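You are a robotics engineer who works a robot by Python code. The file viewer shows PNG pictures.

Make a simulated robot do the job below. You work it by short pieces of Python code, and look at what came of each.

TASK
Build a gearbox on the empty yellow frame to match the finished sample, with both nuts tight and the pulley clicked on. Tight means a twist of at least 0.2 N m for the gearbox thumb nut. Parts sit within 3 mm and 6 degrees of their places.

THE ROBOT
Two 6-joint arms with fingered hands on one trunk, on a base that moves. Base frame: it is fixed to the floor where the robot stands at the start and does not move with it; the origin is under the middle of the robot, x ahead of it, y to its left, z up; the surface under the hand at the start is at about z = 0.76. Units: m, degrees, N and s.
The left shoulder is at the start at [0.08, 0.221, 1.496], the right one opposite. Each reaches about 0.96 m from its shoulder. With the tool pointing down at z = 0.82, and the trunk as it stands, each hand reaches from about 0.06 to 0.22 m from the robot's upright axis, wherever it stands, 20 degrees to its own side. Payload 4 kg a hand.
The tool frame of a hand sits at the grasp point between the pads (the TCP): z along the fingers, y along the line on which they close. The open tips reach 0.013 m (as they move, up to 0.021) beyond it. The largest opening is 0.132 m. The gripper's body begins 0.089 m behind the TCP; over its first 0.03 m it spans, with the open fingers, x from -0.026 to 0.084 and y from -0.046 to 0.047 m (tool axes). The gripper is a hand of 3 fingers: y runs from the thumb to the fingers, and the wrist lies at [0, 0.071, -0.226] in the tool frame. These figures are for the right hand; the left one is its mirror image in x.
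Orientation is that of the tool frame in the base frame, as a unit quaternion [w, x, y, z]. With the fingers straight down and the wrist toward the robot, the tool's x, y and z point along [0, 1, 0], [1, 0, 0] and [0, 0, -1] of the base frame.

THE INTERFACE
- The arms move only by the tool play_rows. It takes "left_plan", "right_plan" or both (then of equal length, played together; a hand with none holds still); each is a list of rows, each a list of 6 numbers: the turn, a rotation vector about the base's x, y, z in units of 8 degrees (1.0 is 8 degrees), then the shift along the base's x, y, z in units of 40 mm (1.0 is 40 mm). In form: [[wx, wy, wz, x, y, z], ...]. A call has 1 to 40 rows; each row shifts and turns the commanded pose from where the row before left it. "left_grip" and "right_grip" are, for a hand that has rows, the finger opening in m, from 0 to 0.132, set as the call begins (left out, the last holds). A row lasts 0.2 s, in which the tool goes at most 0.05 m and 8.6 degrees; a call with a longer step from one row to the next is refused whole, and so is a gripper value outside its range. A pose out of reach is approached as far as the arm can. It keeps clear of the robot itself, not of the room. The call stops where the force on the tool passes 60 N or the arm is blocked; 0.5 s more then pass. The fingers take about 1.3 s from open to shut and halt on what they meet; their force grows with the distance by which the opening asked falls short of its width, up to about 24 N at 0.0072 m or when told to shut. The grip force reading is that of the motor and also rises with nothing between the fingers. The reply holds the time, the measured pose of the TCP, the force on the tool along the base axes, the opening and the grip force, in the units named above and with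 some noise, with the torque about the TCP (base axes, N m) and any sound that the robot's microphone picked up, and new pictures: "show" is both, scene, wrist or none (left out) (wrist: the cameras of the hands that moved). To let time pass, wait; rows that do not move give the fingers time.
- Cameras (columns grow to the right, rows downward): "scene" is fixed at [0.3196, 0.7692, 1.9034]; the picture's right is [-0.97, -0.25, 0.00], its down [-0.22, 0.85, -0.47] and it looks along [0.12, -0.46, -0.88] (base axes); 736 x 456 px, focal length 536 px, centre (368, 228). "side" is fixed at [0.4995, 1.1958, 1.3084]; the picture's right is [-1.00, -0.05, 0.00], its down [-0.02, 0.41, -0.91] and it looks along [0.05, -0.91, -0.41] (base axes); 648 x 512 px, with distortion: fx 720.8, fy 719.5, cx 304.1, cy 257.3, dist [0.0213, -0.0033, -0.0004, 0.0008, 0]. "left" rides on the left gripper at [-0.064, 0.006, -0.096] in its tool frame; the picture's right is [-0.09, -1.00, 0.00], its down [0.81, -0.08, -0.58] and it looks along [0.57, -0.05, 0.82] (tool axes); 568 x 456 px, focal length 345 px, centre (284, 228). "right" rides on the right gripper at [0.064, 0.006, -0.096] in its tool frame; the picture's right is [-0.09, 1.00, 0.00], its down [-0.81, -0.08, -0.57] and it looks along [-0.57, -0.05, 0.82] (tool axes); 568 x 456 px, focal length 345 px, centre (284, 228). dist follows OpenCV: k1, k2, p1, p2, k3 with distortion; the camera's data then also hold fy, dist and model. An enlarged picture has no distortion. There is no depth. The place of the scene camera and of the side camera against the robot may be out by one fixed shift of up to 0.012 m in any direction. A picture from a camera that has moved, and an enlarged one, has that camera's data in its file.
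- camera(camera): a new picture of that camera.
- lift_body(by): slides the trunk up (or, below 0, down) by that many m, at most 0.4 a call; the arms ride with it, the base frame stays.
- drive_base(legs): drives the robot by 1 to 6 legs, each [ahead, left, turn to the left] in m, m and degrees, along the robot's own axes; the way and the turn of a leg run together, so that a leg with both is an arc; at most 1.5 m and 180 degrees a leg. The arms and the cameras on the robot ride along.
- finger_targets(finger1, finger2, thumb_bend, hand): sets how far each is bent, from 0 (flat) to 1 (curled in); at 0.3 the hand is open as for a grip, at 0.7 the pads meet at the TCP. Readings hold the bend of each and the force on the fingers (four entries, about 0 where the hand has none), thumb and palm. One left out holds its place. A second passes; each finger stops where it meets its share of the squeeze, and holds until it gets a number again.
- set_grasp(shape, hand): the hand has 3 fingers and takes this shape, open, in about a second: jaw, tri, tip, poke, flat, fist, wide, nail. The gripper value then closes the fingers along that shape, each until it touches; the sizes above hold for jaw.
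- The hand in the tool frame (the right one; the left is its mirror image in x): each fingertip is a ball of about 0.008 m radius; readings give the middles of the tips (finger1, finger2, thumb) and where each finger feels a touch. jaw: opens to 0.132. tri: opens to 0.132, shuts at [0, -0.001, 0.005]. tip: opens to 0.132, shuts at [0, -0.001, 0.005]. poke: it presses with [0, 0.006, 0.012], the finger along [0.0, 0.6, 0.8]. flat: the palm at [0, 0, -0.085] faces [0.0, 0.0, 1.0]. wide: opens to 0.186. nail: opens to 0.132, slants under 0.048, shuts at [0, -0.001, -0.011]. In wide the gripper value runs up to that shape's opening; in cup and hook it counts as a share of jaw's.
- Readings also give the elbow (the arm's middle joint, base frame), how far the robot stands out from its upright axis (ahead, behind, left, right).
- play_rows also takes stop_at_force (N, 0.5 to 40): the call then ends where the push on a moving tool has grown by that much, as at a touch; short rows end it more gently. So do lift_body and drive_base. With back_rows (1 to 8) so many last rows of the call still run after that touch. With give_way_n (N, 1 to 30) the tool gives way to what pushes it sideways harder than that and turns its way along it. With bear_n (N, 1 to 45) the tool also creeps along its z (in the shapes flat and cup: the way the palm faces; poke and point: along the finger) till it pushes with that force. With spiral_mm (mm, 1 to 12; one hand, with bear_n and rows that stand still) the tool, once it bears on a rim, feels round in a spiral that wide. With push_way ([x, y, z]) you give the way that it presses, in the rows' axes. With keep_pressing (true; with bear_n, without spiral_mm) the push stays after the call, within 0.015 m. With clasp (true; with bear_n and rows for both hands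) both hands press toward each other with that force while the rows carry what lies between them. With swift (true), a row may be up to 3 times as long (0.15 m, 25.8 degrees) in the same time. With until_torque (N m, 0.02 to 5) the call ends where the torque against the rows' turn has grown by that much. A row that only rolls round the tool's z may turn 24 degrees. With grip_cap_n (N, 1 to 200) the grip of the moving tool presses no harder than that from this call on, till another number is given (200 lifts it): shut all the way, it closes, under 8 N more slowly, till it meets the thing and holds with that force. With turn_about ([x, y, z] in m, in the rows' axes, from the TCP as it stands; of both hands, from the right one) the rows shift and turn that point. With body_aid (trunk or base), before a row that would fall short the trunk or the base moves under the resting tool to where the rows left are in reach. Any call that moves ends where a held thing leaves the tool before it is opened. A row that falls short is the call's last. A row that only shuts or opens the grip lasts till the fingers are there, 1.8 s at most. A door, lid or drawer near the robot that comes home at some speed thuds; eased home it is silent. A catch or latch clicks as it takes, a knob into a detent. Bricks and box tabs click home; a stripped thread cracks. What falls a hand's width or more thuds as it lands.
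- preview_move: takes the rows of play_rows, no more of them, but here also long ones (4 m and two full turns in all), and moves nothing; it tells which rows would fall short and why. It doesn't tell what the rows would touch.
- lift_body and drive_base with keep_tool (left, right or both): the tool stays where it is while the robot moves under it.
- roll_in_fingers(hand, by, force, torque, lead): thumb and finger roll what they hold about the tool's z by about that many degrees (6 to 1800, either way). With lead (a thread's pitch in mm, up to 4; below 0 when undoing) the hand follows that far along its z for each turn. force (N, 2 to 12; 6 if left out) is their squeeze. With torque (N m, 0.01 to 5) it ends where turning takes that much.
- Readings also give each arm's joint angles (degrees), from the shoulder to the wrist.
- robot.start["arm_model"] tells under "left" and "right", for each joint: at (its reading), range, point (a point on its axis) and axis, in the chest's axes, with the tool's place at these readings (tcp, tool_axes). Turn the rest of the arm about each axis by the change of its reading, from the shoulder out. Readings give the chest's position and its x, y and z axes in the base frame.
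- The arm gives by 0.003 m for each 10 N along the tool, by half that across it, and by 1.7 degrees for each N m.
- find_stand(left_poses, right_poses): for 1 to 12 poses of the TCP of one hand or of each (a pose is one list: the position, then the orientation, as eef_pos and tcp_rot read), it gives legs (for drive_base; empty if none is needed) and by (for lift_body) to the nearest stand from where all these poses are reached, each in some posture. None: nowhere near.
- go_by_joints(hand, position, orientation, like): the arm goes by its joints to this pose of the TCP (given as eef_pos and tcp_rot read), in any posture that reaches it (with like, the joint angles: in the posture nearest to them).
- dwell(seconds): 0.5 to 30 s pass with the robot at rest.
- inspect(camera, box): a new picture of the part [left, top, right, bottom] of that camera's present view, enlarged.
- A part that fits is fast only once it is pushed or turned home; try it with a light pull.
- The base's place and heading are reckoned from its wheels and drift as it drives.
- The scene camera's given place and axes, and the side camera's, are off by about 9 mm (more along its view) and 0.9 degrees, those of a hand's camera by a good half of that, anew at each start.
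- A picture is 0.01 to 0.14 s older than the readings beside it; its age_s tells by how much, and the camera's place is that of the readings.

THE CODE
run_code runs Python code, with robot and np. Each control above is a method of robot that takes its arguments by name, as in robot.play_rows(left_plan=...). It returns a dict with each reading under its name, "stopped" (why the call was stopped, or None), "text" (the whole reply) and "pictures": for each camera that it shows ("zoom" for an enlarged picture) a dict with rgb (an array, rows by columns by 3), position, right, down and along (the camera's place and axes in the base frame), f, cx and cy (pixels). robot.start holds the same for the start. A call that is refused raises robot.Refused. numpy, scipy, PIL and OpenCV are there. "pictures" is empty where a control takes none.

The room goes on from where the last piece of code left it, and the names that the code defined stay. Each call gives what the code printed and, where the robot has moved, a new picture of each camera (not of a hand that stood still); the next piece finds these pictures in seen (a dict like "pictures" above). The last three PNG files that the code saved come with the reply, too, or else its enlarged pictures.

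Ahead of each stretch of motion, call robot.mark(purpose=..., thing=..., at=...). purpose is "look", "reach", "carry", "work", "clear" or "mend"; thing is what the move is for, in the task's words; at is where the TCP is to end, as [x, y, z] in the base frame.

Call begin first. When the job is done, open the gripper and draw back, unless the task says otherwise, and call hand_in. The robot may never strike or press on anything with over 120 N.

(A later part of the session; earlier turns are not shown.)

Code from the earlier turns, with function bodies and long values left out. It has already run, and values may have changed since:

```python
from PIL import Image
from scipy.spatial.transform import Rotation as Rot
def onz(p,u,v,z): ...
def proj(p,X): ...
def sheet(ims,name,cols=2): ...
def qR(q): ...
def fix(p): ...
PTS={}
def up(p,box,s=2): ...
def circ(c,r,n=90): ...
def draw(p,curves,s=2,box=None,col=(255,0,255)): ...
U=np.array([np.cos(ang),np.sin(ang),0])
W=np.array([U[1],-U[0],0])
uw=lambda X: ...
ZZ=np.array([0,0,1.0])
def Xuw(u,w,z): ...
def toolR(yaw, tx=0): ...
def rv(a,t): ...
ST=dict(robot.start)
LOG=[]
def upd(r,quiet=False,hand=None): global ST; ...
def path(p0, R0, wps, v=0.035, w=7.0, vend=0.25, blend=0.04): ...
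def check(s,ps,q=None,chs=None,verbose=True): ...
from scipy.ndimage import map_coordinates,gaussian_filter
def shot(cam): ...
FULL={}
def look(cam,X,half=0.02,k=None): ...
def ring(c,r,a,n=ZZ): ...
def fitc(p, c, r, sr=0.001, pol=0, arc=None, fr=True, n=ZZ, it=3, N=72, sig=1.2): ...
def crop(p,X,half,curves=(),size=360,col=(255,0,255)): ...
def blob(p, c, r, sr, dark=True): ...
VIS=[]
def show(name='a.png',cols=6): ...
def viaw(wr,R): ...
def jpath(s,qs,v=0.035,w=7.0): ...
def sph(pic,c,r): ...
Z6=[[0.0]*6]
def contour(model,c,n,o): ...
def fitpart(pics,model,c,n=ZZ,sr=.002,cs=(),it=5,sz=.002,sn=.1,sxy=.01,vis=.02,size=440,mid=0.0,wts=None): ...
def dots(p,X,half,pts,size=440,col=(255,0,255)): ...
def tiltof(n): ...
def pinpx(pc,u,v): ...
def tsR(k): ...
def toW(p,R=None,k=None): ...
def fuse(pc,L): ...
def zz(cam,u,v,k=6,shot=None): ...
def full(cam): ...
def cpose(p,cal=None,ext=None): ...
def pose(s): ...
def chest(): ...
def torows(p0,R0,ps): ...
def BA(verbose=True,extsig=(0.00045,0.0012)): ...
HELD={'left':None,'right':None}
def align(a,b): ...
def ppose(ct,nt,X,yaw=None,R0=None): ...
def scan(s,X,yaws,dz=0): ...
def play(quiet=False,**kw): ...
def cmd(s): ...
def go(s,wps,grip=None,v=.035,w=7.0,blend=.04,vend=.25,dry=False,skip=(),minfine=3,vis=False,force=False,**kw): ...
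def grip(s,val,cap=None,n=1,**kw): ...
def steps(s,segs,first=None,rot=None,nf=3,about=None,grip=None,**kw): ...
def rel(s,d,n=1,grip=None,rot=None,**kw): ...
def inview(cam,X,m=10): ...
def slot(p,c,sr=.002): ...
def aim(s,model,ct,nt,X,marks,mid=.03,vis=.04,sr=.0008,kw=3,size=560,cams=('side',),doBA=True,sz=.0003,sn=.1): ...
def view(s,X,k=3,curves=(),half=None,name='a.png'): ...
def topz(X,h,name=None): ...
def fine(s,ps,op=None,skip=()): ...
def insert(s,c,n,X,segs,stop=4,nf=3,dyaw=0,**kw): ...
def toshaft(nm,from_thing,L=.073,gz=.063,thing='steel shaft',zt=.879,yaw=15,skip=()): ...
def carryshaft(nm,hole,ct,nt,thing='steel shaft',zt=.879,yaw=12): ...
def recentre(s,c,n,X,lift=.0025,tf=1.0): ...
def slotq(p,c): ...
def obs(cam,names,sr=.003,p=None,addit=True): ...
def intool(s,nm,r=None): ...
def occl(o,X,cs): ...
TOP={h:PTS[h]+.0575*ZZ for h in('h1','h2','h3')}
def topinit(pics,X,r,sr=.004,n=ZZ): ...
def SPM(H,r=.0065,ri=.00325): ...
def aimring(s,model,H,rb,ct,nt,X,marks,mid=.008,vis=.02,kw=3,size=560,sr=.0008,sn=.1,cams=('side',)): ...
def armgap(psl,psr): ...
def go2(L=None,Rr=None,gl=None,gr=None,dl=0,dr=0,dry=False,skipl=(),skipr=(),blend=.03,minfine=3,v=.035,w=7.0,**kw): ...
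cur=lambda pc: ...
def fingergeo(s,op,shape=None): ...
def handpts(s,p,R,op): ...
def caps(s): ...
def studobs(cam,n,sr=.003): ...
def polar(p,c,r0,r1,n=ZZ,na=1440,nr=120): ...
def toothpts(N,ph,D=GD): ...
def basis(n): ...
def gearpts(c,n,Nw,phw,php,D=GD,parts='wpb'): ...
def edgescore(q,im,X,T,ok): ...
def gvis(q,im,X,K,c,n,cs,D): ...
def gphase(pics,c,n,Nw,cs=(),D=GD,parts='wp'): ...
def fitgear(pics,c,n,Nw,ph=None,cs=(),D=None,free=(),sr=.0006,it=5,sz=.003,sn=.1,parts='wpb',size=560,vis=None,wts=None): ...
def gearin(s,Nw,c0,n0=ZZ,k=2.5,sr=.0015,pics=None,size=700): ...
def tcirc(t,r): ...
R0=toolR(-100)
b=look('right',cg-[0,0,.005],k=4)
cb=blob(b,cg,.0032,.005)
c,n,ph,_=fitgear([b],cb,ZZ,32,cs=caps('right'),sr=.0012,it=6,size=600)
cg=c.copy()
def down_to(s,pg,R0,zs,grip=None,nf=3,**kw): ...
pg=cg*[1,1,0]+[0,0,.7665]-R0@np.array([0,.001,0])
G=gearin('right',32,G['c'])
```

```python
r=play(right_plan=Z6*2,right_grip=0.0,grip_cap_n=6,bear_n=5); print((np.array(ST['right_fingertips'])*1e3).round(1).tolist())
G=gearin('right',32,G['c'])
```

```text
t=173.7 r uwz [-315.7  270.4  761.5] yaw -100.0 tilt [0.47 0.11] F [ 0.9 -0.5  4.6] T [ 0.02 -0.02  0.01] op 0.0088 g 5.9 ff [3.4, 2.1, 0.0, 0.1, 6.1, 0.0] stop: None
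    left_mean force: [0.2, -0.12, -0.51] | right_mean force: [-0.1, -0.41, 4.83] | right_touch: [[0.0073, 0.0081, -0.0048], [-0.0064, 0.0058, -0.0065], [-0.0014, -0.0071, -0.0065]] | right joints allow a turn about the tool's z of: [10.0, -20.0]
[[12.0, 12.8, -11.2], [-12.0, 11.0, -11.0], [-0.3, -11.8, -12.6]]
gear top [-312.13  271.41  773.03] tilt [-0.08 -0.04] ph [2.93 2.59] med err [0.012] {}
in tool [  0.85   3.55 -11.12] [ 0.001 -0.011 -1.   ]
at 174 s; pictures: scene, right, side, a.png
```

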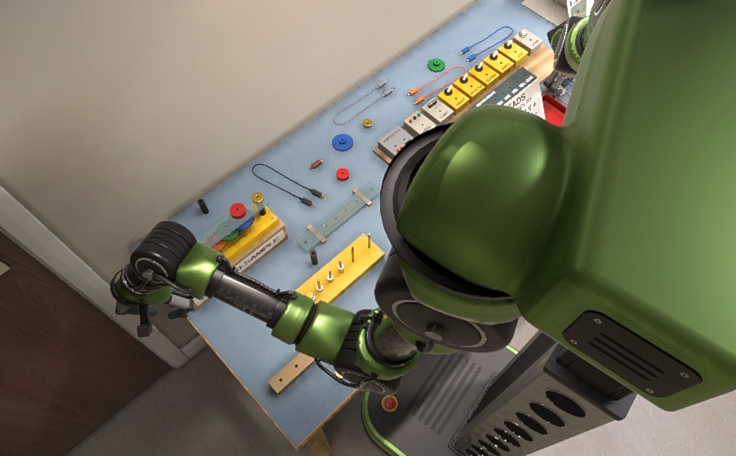

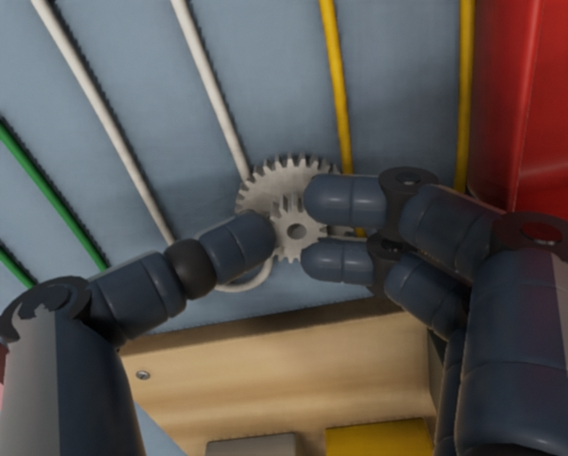

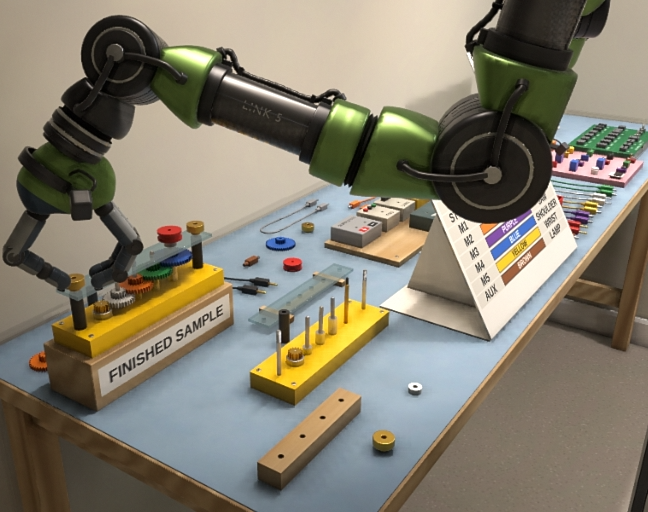

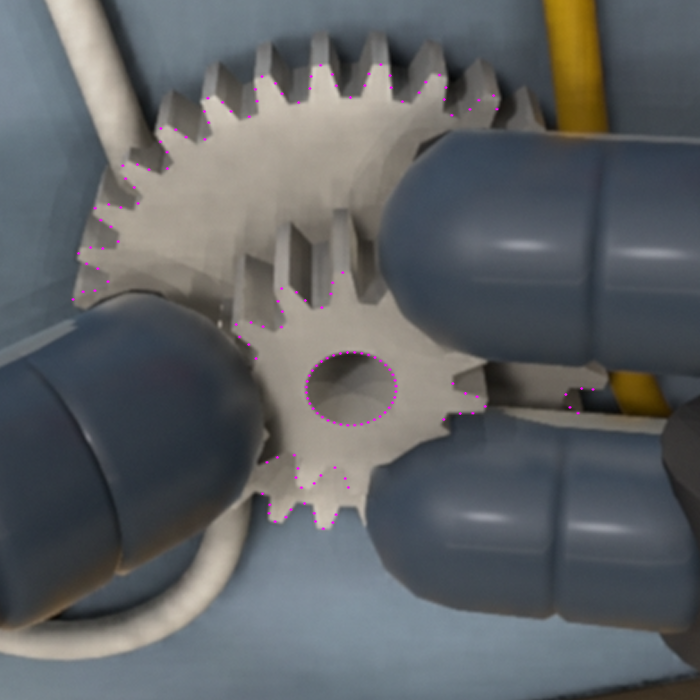

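```python
robot.mark(purpose='carry',thing='white gear onto the first shaft',at=[float(x) for x in TOP['h1']+[0,0,.01]])
r=steps('right',[(6,2),(24,3)]); print((np.array(ST['right_fingertips'])*1e3).round(1).tolist())
p,R=pose('right'); G2=gearin('right',32,p+R@G['ct'],R@G['nt'])
```

```text
t=175.2 r uwz [-314.3  269.6  791.3] yaw -99.9 tilt [0.27 0.26] F [ 0.7 -0.8 -0.2] T [ 0.02 -0.01  0.02] op 0.009 g 6.2 ff [2.9, 2.0, 0.0, 0.1, 4.6, 0.0] stop: None
    right_touch: [[0.0072, 0.007, -0.0058], [-0.0057, 0.0062, -0.0065], [-0.0016, -0.006, -0.0095]] | right joints allow a turn about the tool's z of: [30.0, -30.0]
   meas-cmd [ 1.4 -0.9 -0.2]
[[12.0, 12.8, -11.2], [-12.0, 11.0, -11.0], [-0.3, -11.8, -12.6]]
gear top [-311.19  269.63  801.59] tilt [1.24 0.31] ph [5.34 5.17] med err [0.012] {}
in tool [  0.84   3.09 -11.09] [ 0.001  0.017 -1.   ]
at 175 s; pictures: scene, right, side, a.png
```

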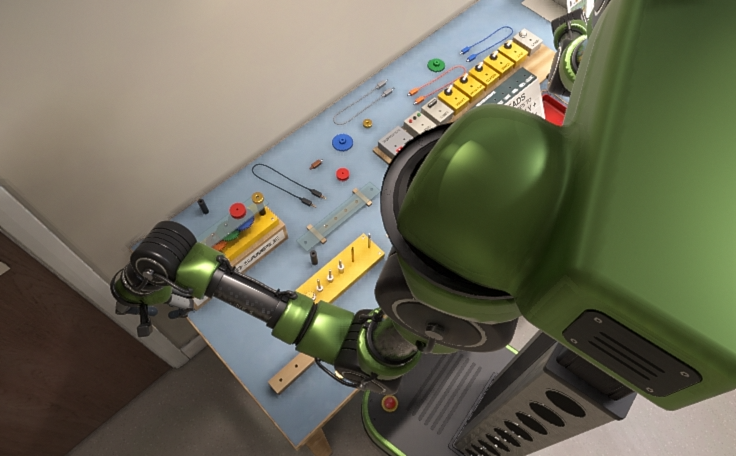

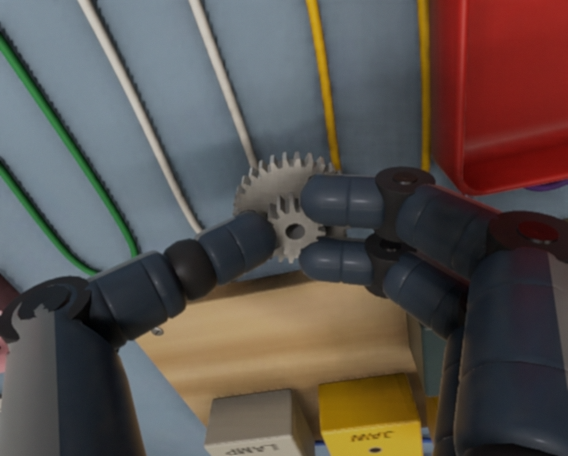

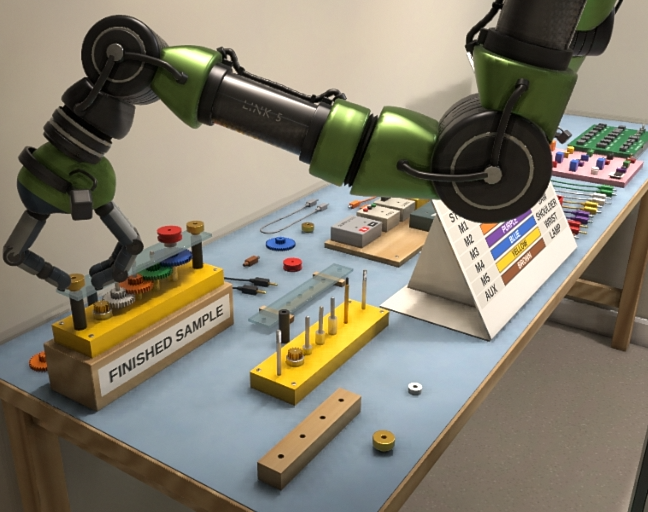

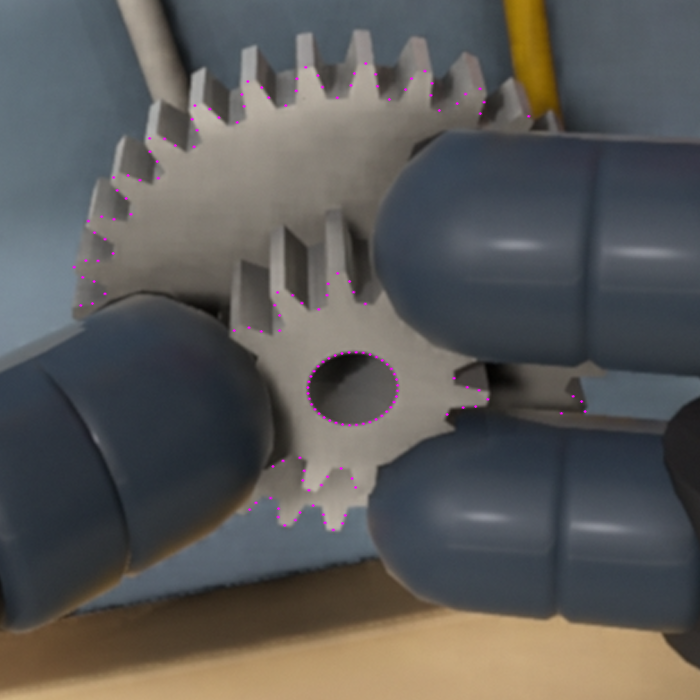

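```python
G=G2
cm=PTS['hm']*[1,1,0]+[0,0,.8021]; a=look('side',cm,k=6)
cm2,nm,phm,_=fitgear([a],cm,ZZ,32,parts='p',sr=.0008,sz=.0002,sn=.003,vis=.014,size=500); show()
def meshphase(php,Nw): return np.pi-php*14/Nw+np.pi/Nw
def wrap(a,N): P=2*np.pi/N; return (a+P/2)%P-P/2
def gearpose(G,Xtop,yaw,target=None):
    p,R=ppose(G['ct'],G['nt'],Xtop,yaw)
    if target is not None:
        t=R@G['tw']; d=wrap(target-np.arctan2(t@W,-t@U),G['N']); print('yaw trim %.2f'%np.degrees(d)); p,R=ppose(G['ct'],G['nt'],Xtop,yaw+np.degrees(d))
    return p,R
HG=.0142
pW,RW=gearpose(G,TOP['h1']+[0,0,HG+.006],3,meshphase(phm[1],32))
HELD['right']=[(G['ct']+[.015*np.cos(t),.015*np.sin(t),.009],.006) for t in np.arange(8)*np.pi/4]
pr,Rr_=cmd('right')
Rw=[(pr+[0,0,.05],Rr_),(pr+[0,0,.10]+.02*U+.015*W,toolR(-100)),(Xuw(-.12,.42,.955),toolR(-82)),(Xuw(.15,.50,.975),toolR(-52)),(Xuw(.38,.48,.96),toolR(-28)),(Xuw(.52,.36,.935),toolR(-8)),(pW+[0,0,.045],RW),(pW,RW)]
ps=go('right',Rw,dry=True,skip=('h1s',))
```

```text
gear top [612.28 272.57 802.1 ] tilt [-0.01  0.01] ph [0.  6.1] med err [0.02] {}
yaw trim -4.03
right 36 rows; unreachable [] clear {'sign': (0.061, 0), 'sample': (0.086, 29), 'wall': (0.145, 18), 'col': (0.082, 33)} 
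   q end [ -56.    8.    0.   80.  -37.  -74. -107.] J4min 50 J6 -84..-46 |J7|max 132
   near (mm,row): {'h2s': (11, 35), 'tray': (17, 0), 'rig': (39, 0), 'studL': (41, 35), 'h3s': (42, 35)}
at 175 s; pictures: a.png
```

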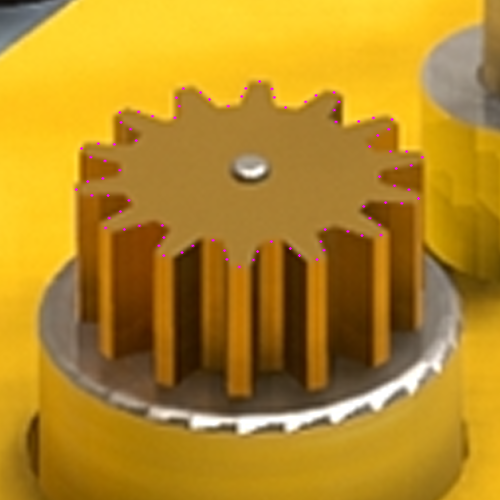

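```python
go('right',Rw,skip=('h1s',))
def gearat(s,G,marks,X,cams=('side',),k=2.5):
    if marks: obs(s,marks,.002); VIS.clear(); BA(verbose=False)
    p,R=pose(s); c0=p+R@G['ct']; n0=R@G['nt']; b=look(s,c0-.005*n0,k=k); cb=blob(b,c0,.0032,.002)
    c,n,ph,_=fitgear([b],cb,n0,G['N'],cs=caps(s),sr=.001,it=6,size=560); VIS.clear()
    pics=[look(cm,c-.005*n,k=6) for cm in cams]+[b]
    c1=c.copy(); c,n,ph,_=fitgear(pics,c,n,G['N'],ph=ph,cs=caps(s),sr=.0008,it=5,size=640,wts=[.6]*len(cams)+[1]); show(cols=2)
    e1,e2=basis(n); G=dict(ct=R.T@(c-p),nt=R.T@n,tw=R.T@(np.cos(ph[0])*e1+np.sin(ph[0])*e2),tp=R.T@(np.cos(ph[1])*e1+np.sin(ph[1])*e2),N=G['N'],c=c,n=n,ph=ph)
    print('in tool',(G['ct']*1e3).round(2),G['nt'].round(3),'bottom off',(uw(c-HG*n-X)*1e3).round(2)); return G
G=gearat('right',G,['scFR','scBR','sl2','spD'],TOP['h1'])
print('phase err',np.degrees(wrap(meshphase(phm[1],32)-G['ph'][0],32)))
```

```text
right 36 rows; unreachable [] clear {'sign': (0.061, 0), 'sample': (0.086, 29), 'wall': (0.145, 18), 'col': (0.082, 33)} 
   q end [ -56.    8.    0.   80.  -37.  -74. -107.] J4min 50 J6 -84..-46 |J7|max 132
   near (mm,row): {'h2s': (11, 35), 'tray': (17, 0), 'rig': (39, 0), 'studL': (41, 35), 'h3s': (42, 35)}
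t=183.7 r uwz [584.3 276.3 849.5] yaw -1.4 tilt [0.3  1.47] F [-0.1  0.8 -0.3] T [-0.01 -0.01 -0.01] op 0.0079 g 6.2 ff [2.6, 2.7, 0.1, 0.0, 4.7, 0.0] stop: None
    right_touch: [[0.0069, 0.0068, -0.0072], [-0.0068, 0.006, -0.007], [0.0002, -0.0063, -0.01]] | right joints allow a turn about the tool's z of: [80.0, -50.0]
   meas-cmd [ 0.5 -0.3 -0.8]
   miss [ 0.4  0.5 -0.3] q [-55.5, 7.5, 0.0, 80.9, -36.6, -74.5, -107.9]
scFR not in view
scBR not in view
right sl2 off [-0.52 -0.01] r 3.34 0.02 1.0 
spD not in view
gear top [584.22 274.3  860.63] tilt [ 0.8  -1.32] ph [3.97 2.27] med err [0.013] {}
gear top [584.44 274.3  860.28] tilt [ 0.77 -1.19] ph [4.08 2.2 ] med err [0.056, 0.016] {}
in tool [  0.32   2.97 -10.12] [-0.007  0.046 -0.999] bottom off [1.22 0.94 4.81]
phase err -1.1232008885613902
at 184 s; pictures: scene, right, side, a.png
```

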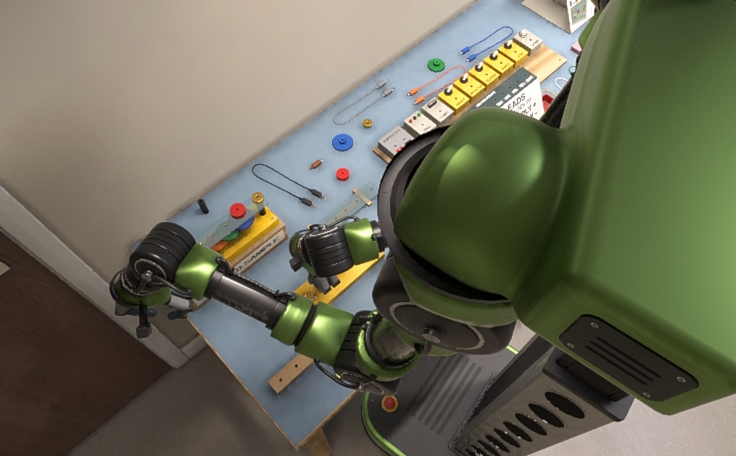

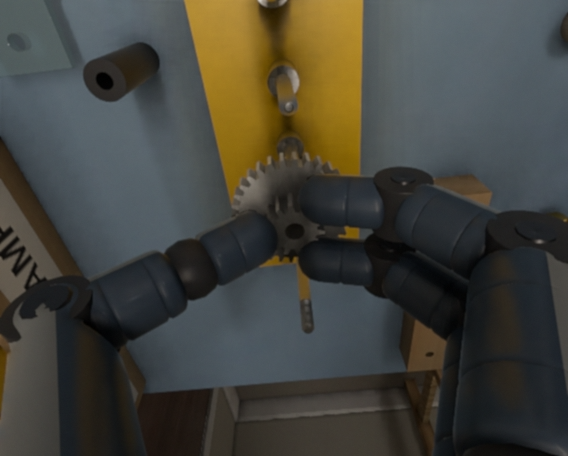

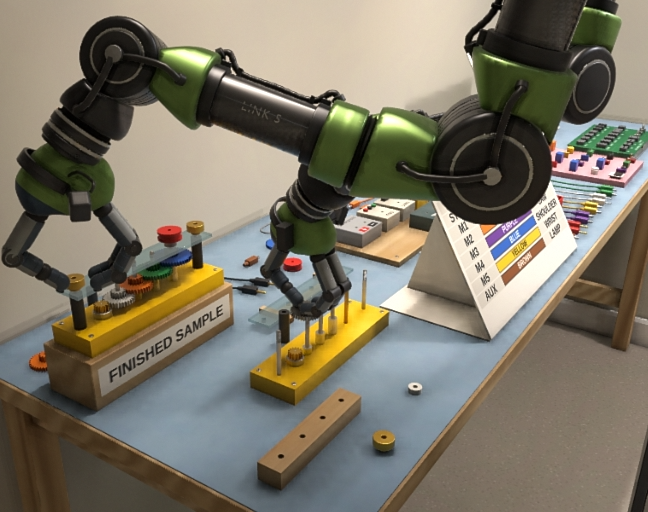

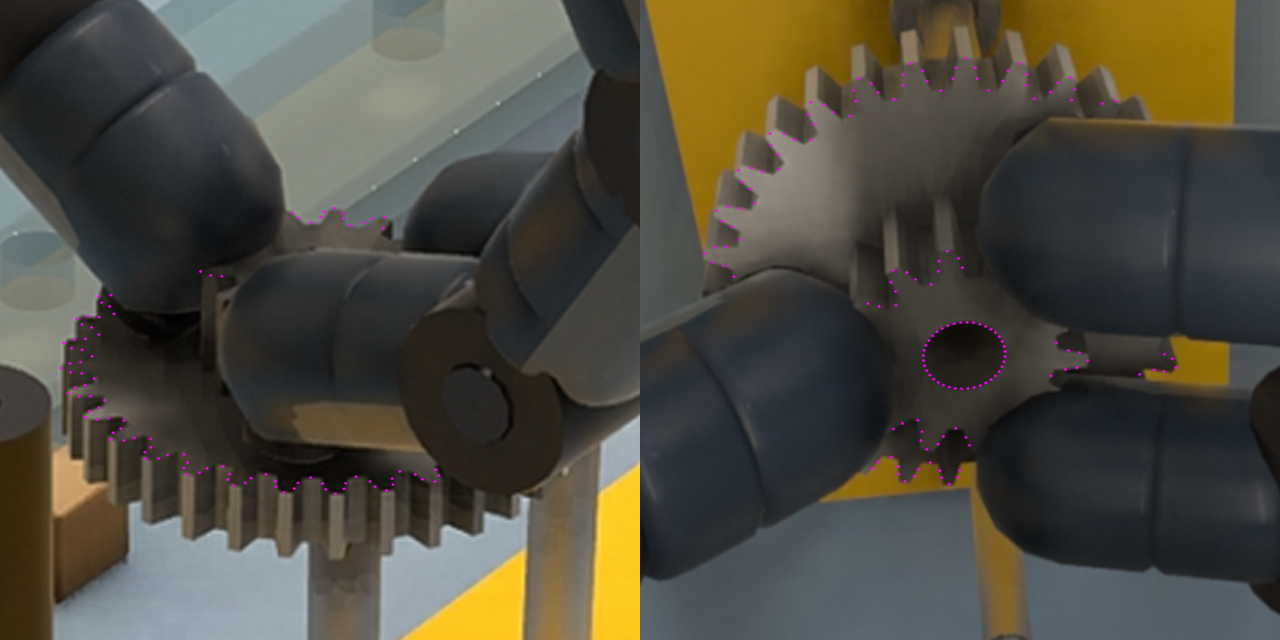

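```python
cbot=G['c']-HG*G['n']
r=insert('right',cbot,G['n'],TOP['h1']-.0002*U,[(-2.5,2),(-9.5,4),(-28,6),(-12.3,5)],stop=2.5,nf=2,dyaw=-1.1)
G=gearat('right',G,[],PTS['h1']+[0,0,.0102])
```

```text
t=185.2 r uwz [582.7 277.3 847.6] yaw -2.3 tilt [-0.62  2.54] F [ 0.7  0.5 -0.3] T [-0.02  0.   -0.01] op 0.0085 g 6.7 ff [2.3, 2.5, 0.1, 0.1, 4.4, 0.0] stop: stopped in row 5 (right hand): the force on the tool changed by as much as was asked; the commanded pose now lies on the row's line, as far along as the tool got
    right_touch: [[0.0072, 0.0075, -0.0082], [-0.007, 0.0062, -0.0082], [0.0011, -0.0048, -0.0114]] | right joints allow a turn about the tool's z of: [80.0, -50.0] | stopped in row 5 (right hand): the force on the tool changed by as much as was asked; the commanded pose now lies on the row's line, as far along as the tool got
   part end vs place [-0.2  0.4  1.5]
gear top [582.33 274.01 857.64] tilt [-0.22  0.21] ph [3.41 1.67] med err [0.012] {}
gear top [582.89 274.01 856.79] tilt [-0.36  0.24] ph [3.47 1.71] med err [0.06, 0.028] {}
in tool [ 0.04  3.   -9.93] [-0.003  0.04  -0.999] bottom off [-0.02  0.53 48.66]
at 185 s; pictures: scene, right, side, a.png
```

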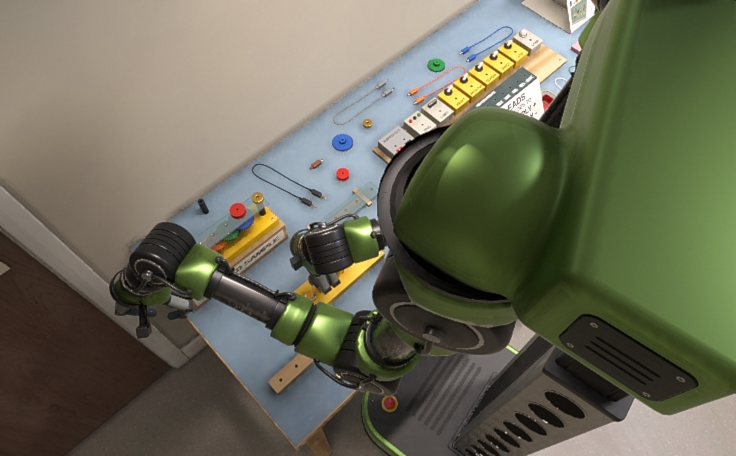

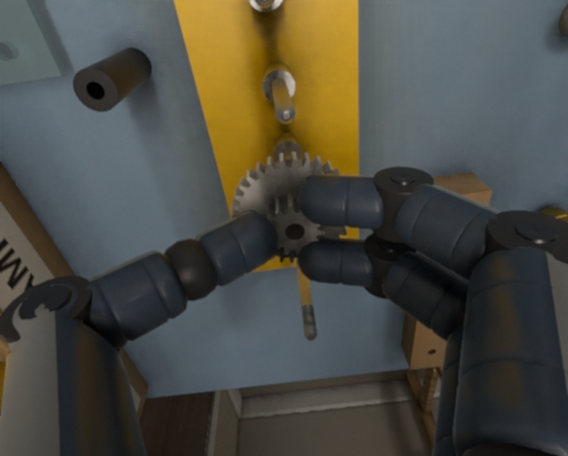

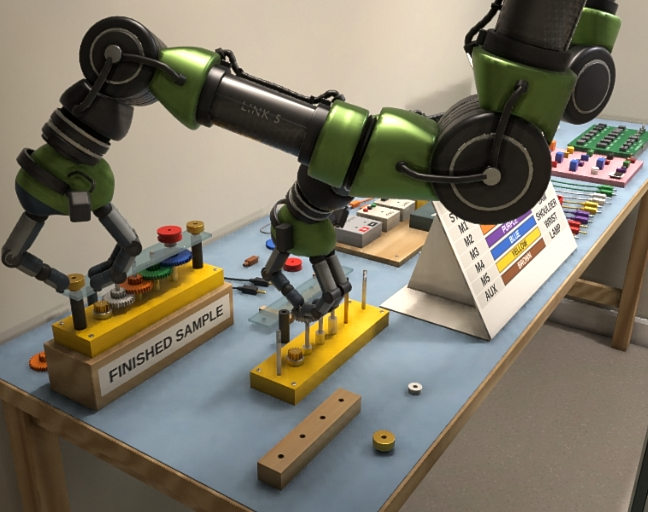

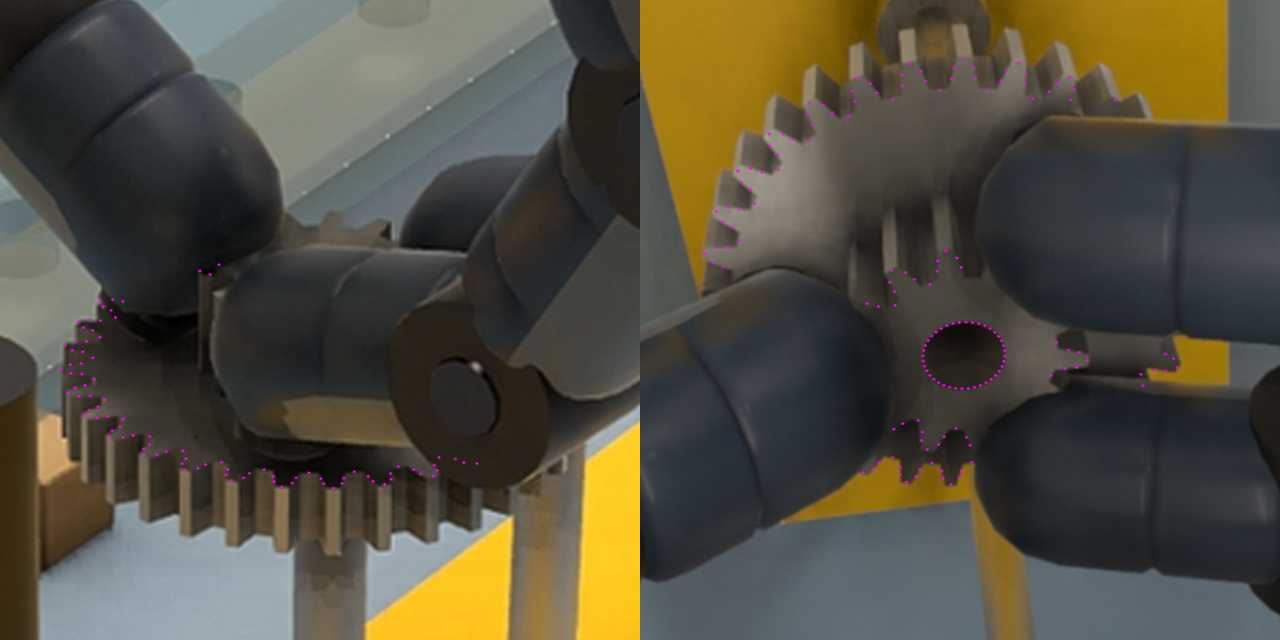

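```python
HG=.0149
def shaftoff(cam,X,zs,r=.003):
    p=look(cam,X*[1,1,0]+[0,0,np.mean(zs)],k=6); q=fix(p); e=(X-q['position'])*[1,1,0]; e/=np.linalg.norm(e); g=np.cross(e,ZZ); s=np.arange(-.006,.00601,.00005); im=gaussian_filter(p['rgb'].astype(float),(1,1,0)); out=[]
    for z in zs:
        P=np.array([X*[1,1,0]+[0,0,z+dz]+s_*g for dz in(-.001,0,.001) for s_ in s]); uv=proj(q,P)-.5
        V=np.stack([map_coordinates(im[...,j],[uv[:,1],uv[:,0]],order=1) for j in range(3)],-1).reshape(3,len(s),3).mean(0); gr=np.linalg.norm(np.gradient(V,axis=0),axis=1)
        k=int(round(r/.00005)); sc=np.sqrt(gr[:-2*k]*gr[2*k:]); out.append(s[k+sc.argmax()])
    print('lateral dir',uw(g).round(2),'offs',(np.array(out)*1e3).round(2)); return g,np.array(out),p
g,o,pp=shaftoff('side',TOP['h1'],[.800,.810,.820,.826])
print('gear bottom lateral',((G['c']-HG*G['n']-TOP['h1'])@g*1e3).round(2))
for h in('h2','h3'): shaftoff('side',TOP[h],[.812,.82,.826])
b=look('right',G['c'],k=6); sheet([draw(pp,[TOP['h1'],circ(TOP['h1']-[0,0,.015],.003)],s=1),(np.clip((b['rgb']/255.)**.6*255,0,255)).astype(np.uint8)],'a.png')
```

```text
lateral dir [-0.56 -0.83  0.  ] offs [0.45 0.55 0.6  0.7 ]
gear bottom lateral -0.22
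lateral dir [-0.55 -0.84  0.  ] offs [ 1.25  1.65 -1.15]
lateral dir [-0.53 -0.85  0.  ] offs [-0.2 -2.7 -0. ]
at 185 s; pictures: a.png
```

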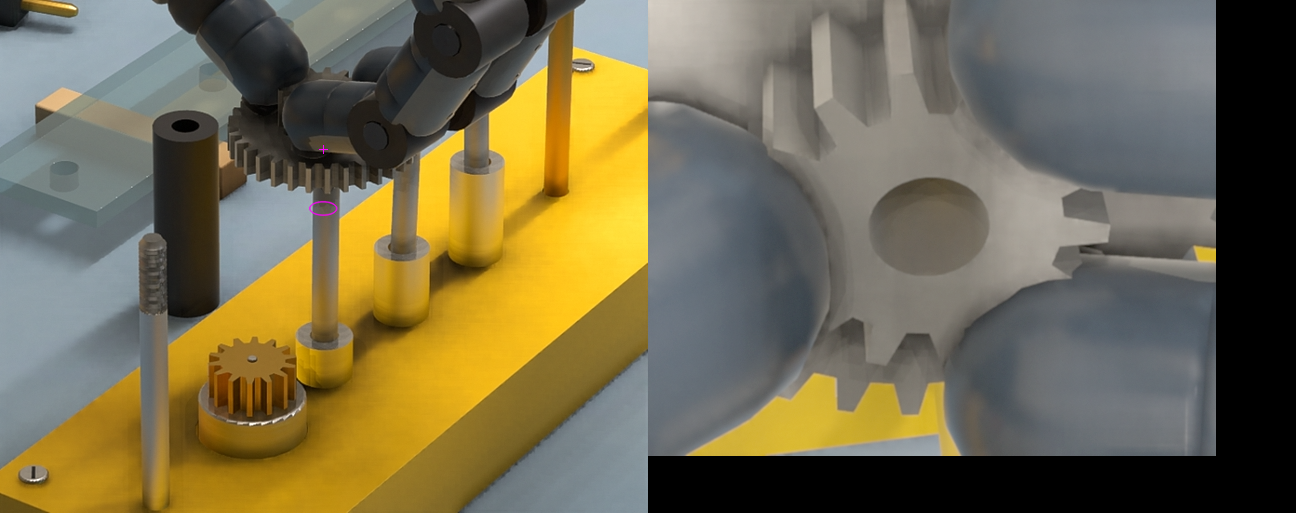

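```python
g2,o2,pp2=shaftoff('right',TOP['h1'],[.796,.800,.804,.808,.812])
g3,o3,pp3=shaftoff('scene',TOP['h1'],[.80,.81,.82,.83])
print('gear bottom lateral',((G['c']-HG*G['n']-TOP['h1'])@g2*1e3).round(2))
cv=[circ(TOP['h1']*[1,1,0]+[0,0,z],.003) for z in(.794,.81,.83)]+[circ(TOP['h2'],.0013),circ(TOP['h2']*[1,1,0]+[0,0,.8008],.0065)]
b3=look('right',TOP['h2']-[0,0,.02],k=4)
sheet([draw(pp2,cv,s=1),draw(pp3,cv,s=1),draw(b3,cv,s=1)],'a.png')
```

```text
lateral dir [-0.01  1.    0.  ] offs [-1.3  -1.3   1.    1.35 -2.65]
lateral dir [-0.85 -0.52  0.  ] offs [2.9  1.55 0.4  2.25]
gear bottom lateral 0.29
at 185 s; pictures: a.png
```

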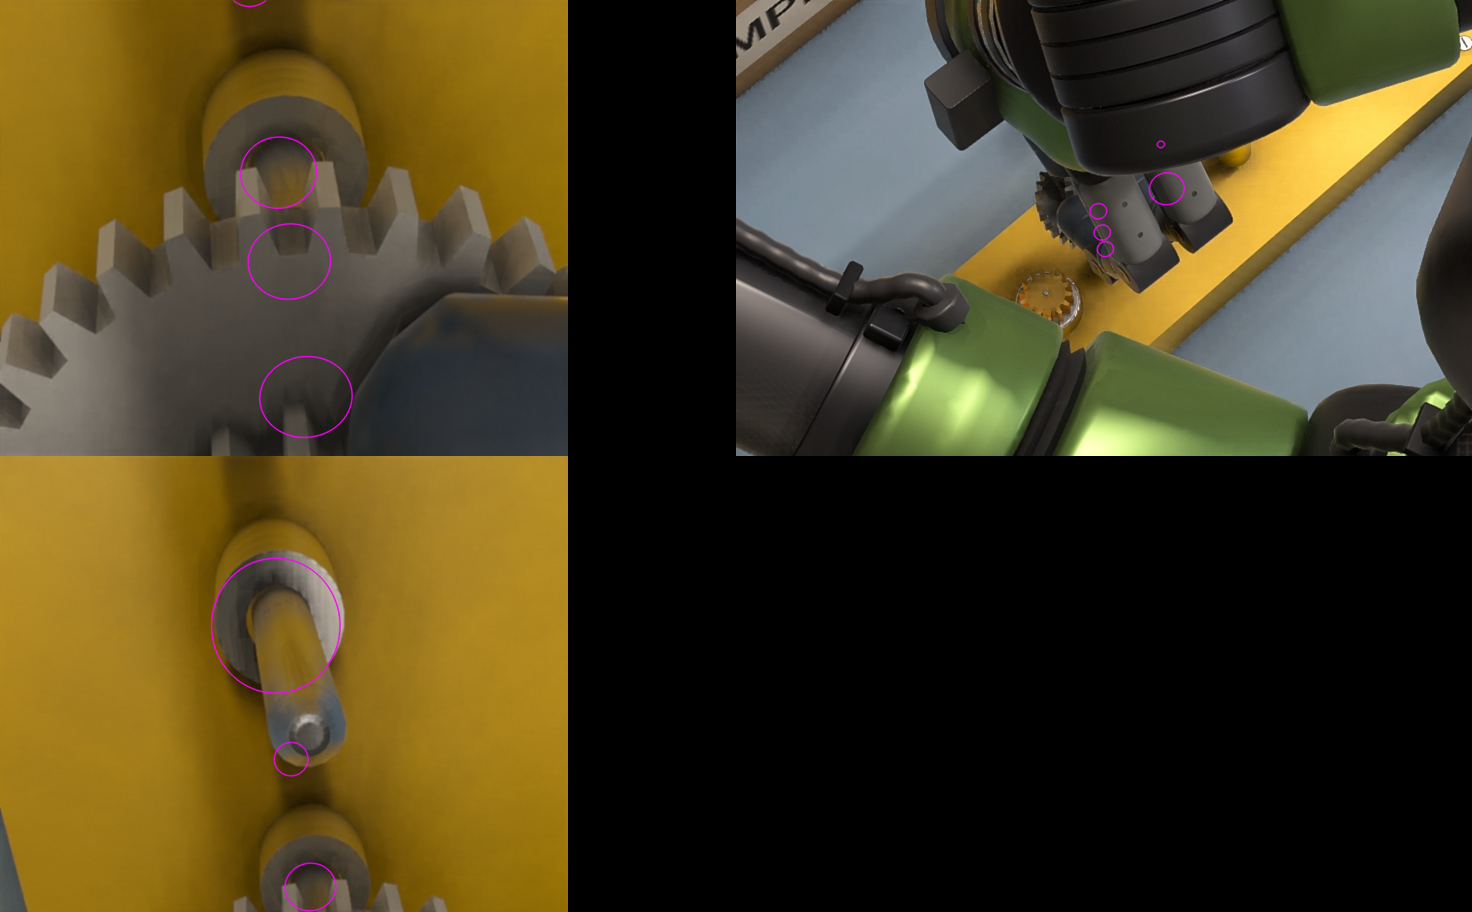

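```python
az=look('side',PTS['h2']+[0,0,.01],k=6); qz=fix(az)
print('side h1',uw(onz(qz,250.0,137.5,.8412))*1e3,'h2',uw(onz(qz,322,77,.8412))*1e3,'studL',uw(onz(qz,75,220,.8497))*1e3, proj(qz,PTS['studL']),proj(qz,TOP['h1']))
L147=[l for l in LOG if abs(l['clock']-147.2)<.06][-1]
pn,Rn=pose('right'); qn=fix(full('right')); p1,R1=toW(L147['right_eef_pos'],qR(L147['right_tcp_rot']))
q1=dict(qn); q1['position']=p1+R1@Rn.T@(qn['position']-pn)
for k in('right','down','along'): q1[k]=R1@Rn.T@qn[k]
print('wrist h1',uw(onz(q1,321,369,.8412))*1e3,'h2',uw(onz(q1,320,300,.8412))*1e3,'h3',uw(onz(q1,322.5,184.5,.8412))*1e3,'scBL',uw(onz(q1,252,355,.785))*1e3,'scFL',uw(onz(q1,353,349.5,.785))*1e3)
print([k for k in FULL])
Image.fromarray(up(az,[0,150,330,420],3)).save('a.png')
```

```text
side h1 [584.6307 271.3895 841.2   ] h2 [551.9648 273.8231 841.2   ] studL [647.5898 272.9773 849.7   ] [ 74.1844 220.1965] [245.6377 131.5177]
wrist h1 [582.0068 272.3987 841.2   ] h2 [552.0724 273.4871 841.2   ] h3 [519.2657 273.8495 841.2   ] scBL [653.0127 301.4487 785.    ] scFL [653.1229 245.3769 785.    ]
[('left', 165.7), ('right', 166.9), ('right', 167.8), ('right', 171.4), ('right', 172.6), ('right', 173.7), ('right', 175.2), ('side', 175.2), ('right', 183.7), ('side', 183.7), ('right', 185.2), ('side', 185.2), ('scene', 185.2)]
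at 185 s; pictures: a.png
```

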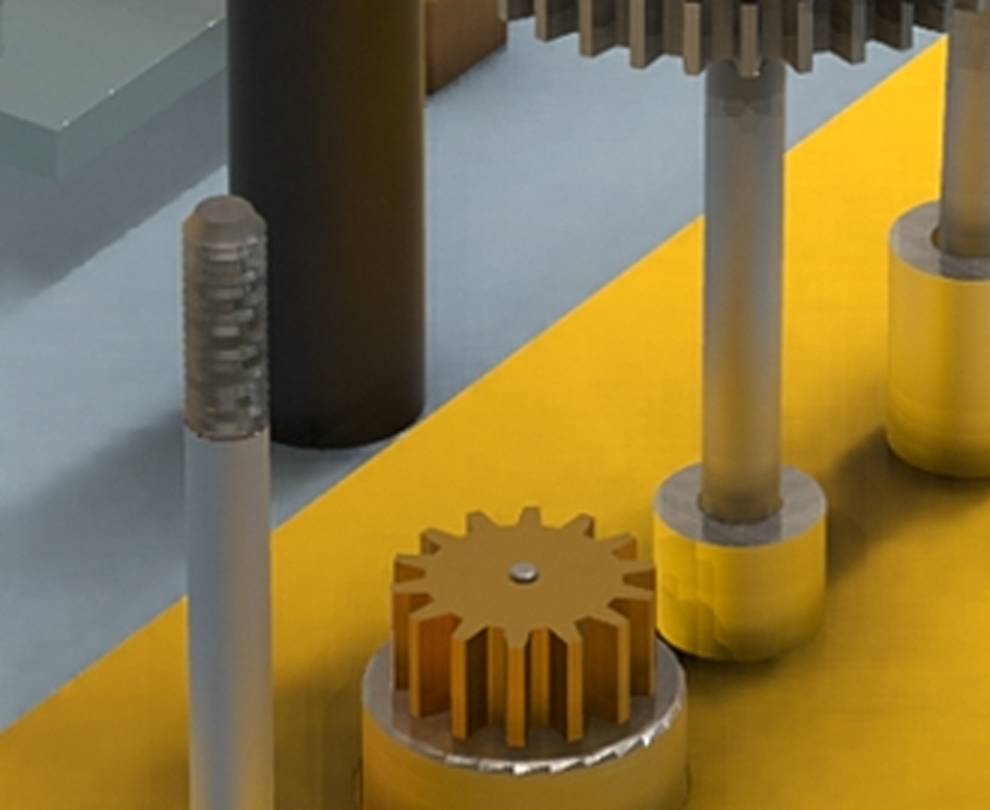

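```python
def thread(s,cb,n,Xtip,Xhole,zend,up=0.,dyaw=0,stop=3,slow=(),v=.005):
    # part bottom cb: first over the leaning tip, 7 mm on, then back over the hole and down to zend
    p,R=pose(s); Rc=Rot.from_matrix(rv(ZZ,np.radians(dyaw))@align(n,ZZ)).as_rotvec(); zt=Xtip[2]; xy=np.array([1,1,0]); K=[]
    z1=max(cb[2]+up,zt+.002) if up else max(zt+.002,cb[2]-.003)
    for t in(.5,1): K.append((cb*xy+t*(Xtip-cb)*xy+[0,0,z1 if up else cb[2]+t*(z1-cb[2])],t))
    for z in np.linspace(z1,zt-.005,4)[1:]: K.append((Xtip*xy+[0,0,z],1))
    for i,z in enumerate((zt-.008,zt-.012,zt-.016)):
        if z>zend+.002: K.append((Xtip*xy+(i+1)/3*(Xhole-Xtip)*xy+[0,0,z],1))
    z=K[-1][0][2]; zs=zend+.011
    if z>zs+.002:
        for z in np.linspace(z,zs,int(np.ceil((z-zs)/v))+1)[1:]: K.append((Xhole*xy+[0,0,z],1))
    for z in np.linspace(z,zend,int(np.ceil((z-zend)/.0027))+1)[1:]: K.append((Xhole*xy+[0,0,z],1))
    ps=[(x+Rot.from_rotvec(t*Rc).as_matrix()@(p-cb),Rot.from_rotvec(t*Rc).as_matrix()@R) for x,t in K]
    r=play(**{s+'_plan':torows(p,R,ps)},stop_at_force=stop); full(s); p2,R2=pose(s)
    print('   rows',len(ps),'part end',(uw(p2+R2@(R.T@(cb-p))-Xhole*xy-[0,0,zend])*1e3).round(1)); return r
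tip1=Xuw(.5841,.2718,.8412)
print('phase err',np.degrees(wrap(meshphase(phm[1],32)-G['ph'][0],32)))
r=thread('right',G['c']-HG*G['n'],G['n'],tip1,PTS['h1'],.7940,up=.0015,dyaw=-.5)
G=gearat('right',G,[],PTS['h1']+[0,0,.0102])
```

```text
phase err -0.5075624347109022
t=189.3 r uwz [583.  275.7 798.9] yaw -2.7 tilt [-0.29  2.21] F [-0.3 -0.5 -0.4] T [-0.02  0.01 -0.02] op 0.0084 g 6.0 ff [2.6, 2.4, 0.0, 0.1, 4.3, 0.0] stop: None
    right_touch: [[0.0071, 0.0071, -0.0082], [-0.007, 0.0051, -0.0091], [-0.0006, -0.0058, -0.0116]] | right joints allow a turn about the tool's z of: [290.0, -50.0]
   meas-cmd [ 0.3 -1.  -0.8]
   rows 18 part end [ 0.7 -0.  -0.7]
gear top [581.42 272.91 807.6 ] tilt [ 0.91 -1.13] ph [4.97 5.82] med err [0.083] {}
gear top [581.45 272.94 807.51] tilt [ 2.45 -1.87] ph [4.58 5.39] med err [0.124, 0.08] {}
in tool [ 2.35  3.28 -9.25] [-0.043  0.073 -0.996] bottom off [-2.19  0.01 -1.29]
at 189 s; pictures: scene, right, side, a.png
```

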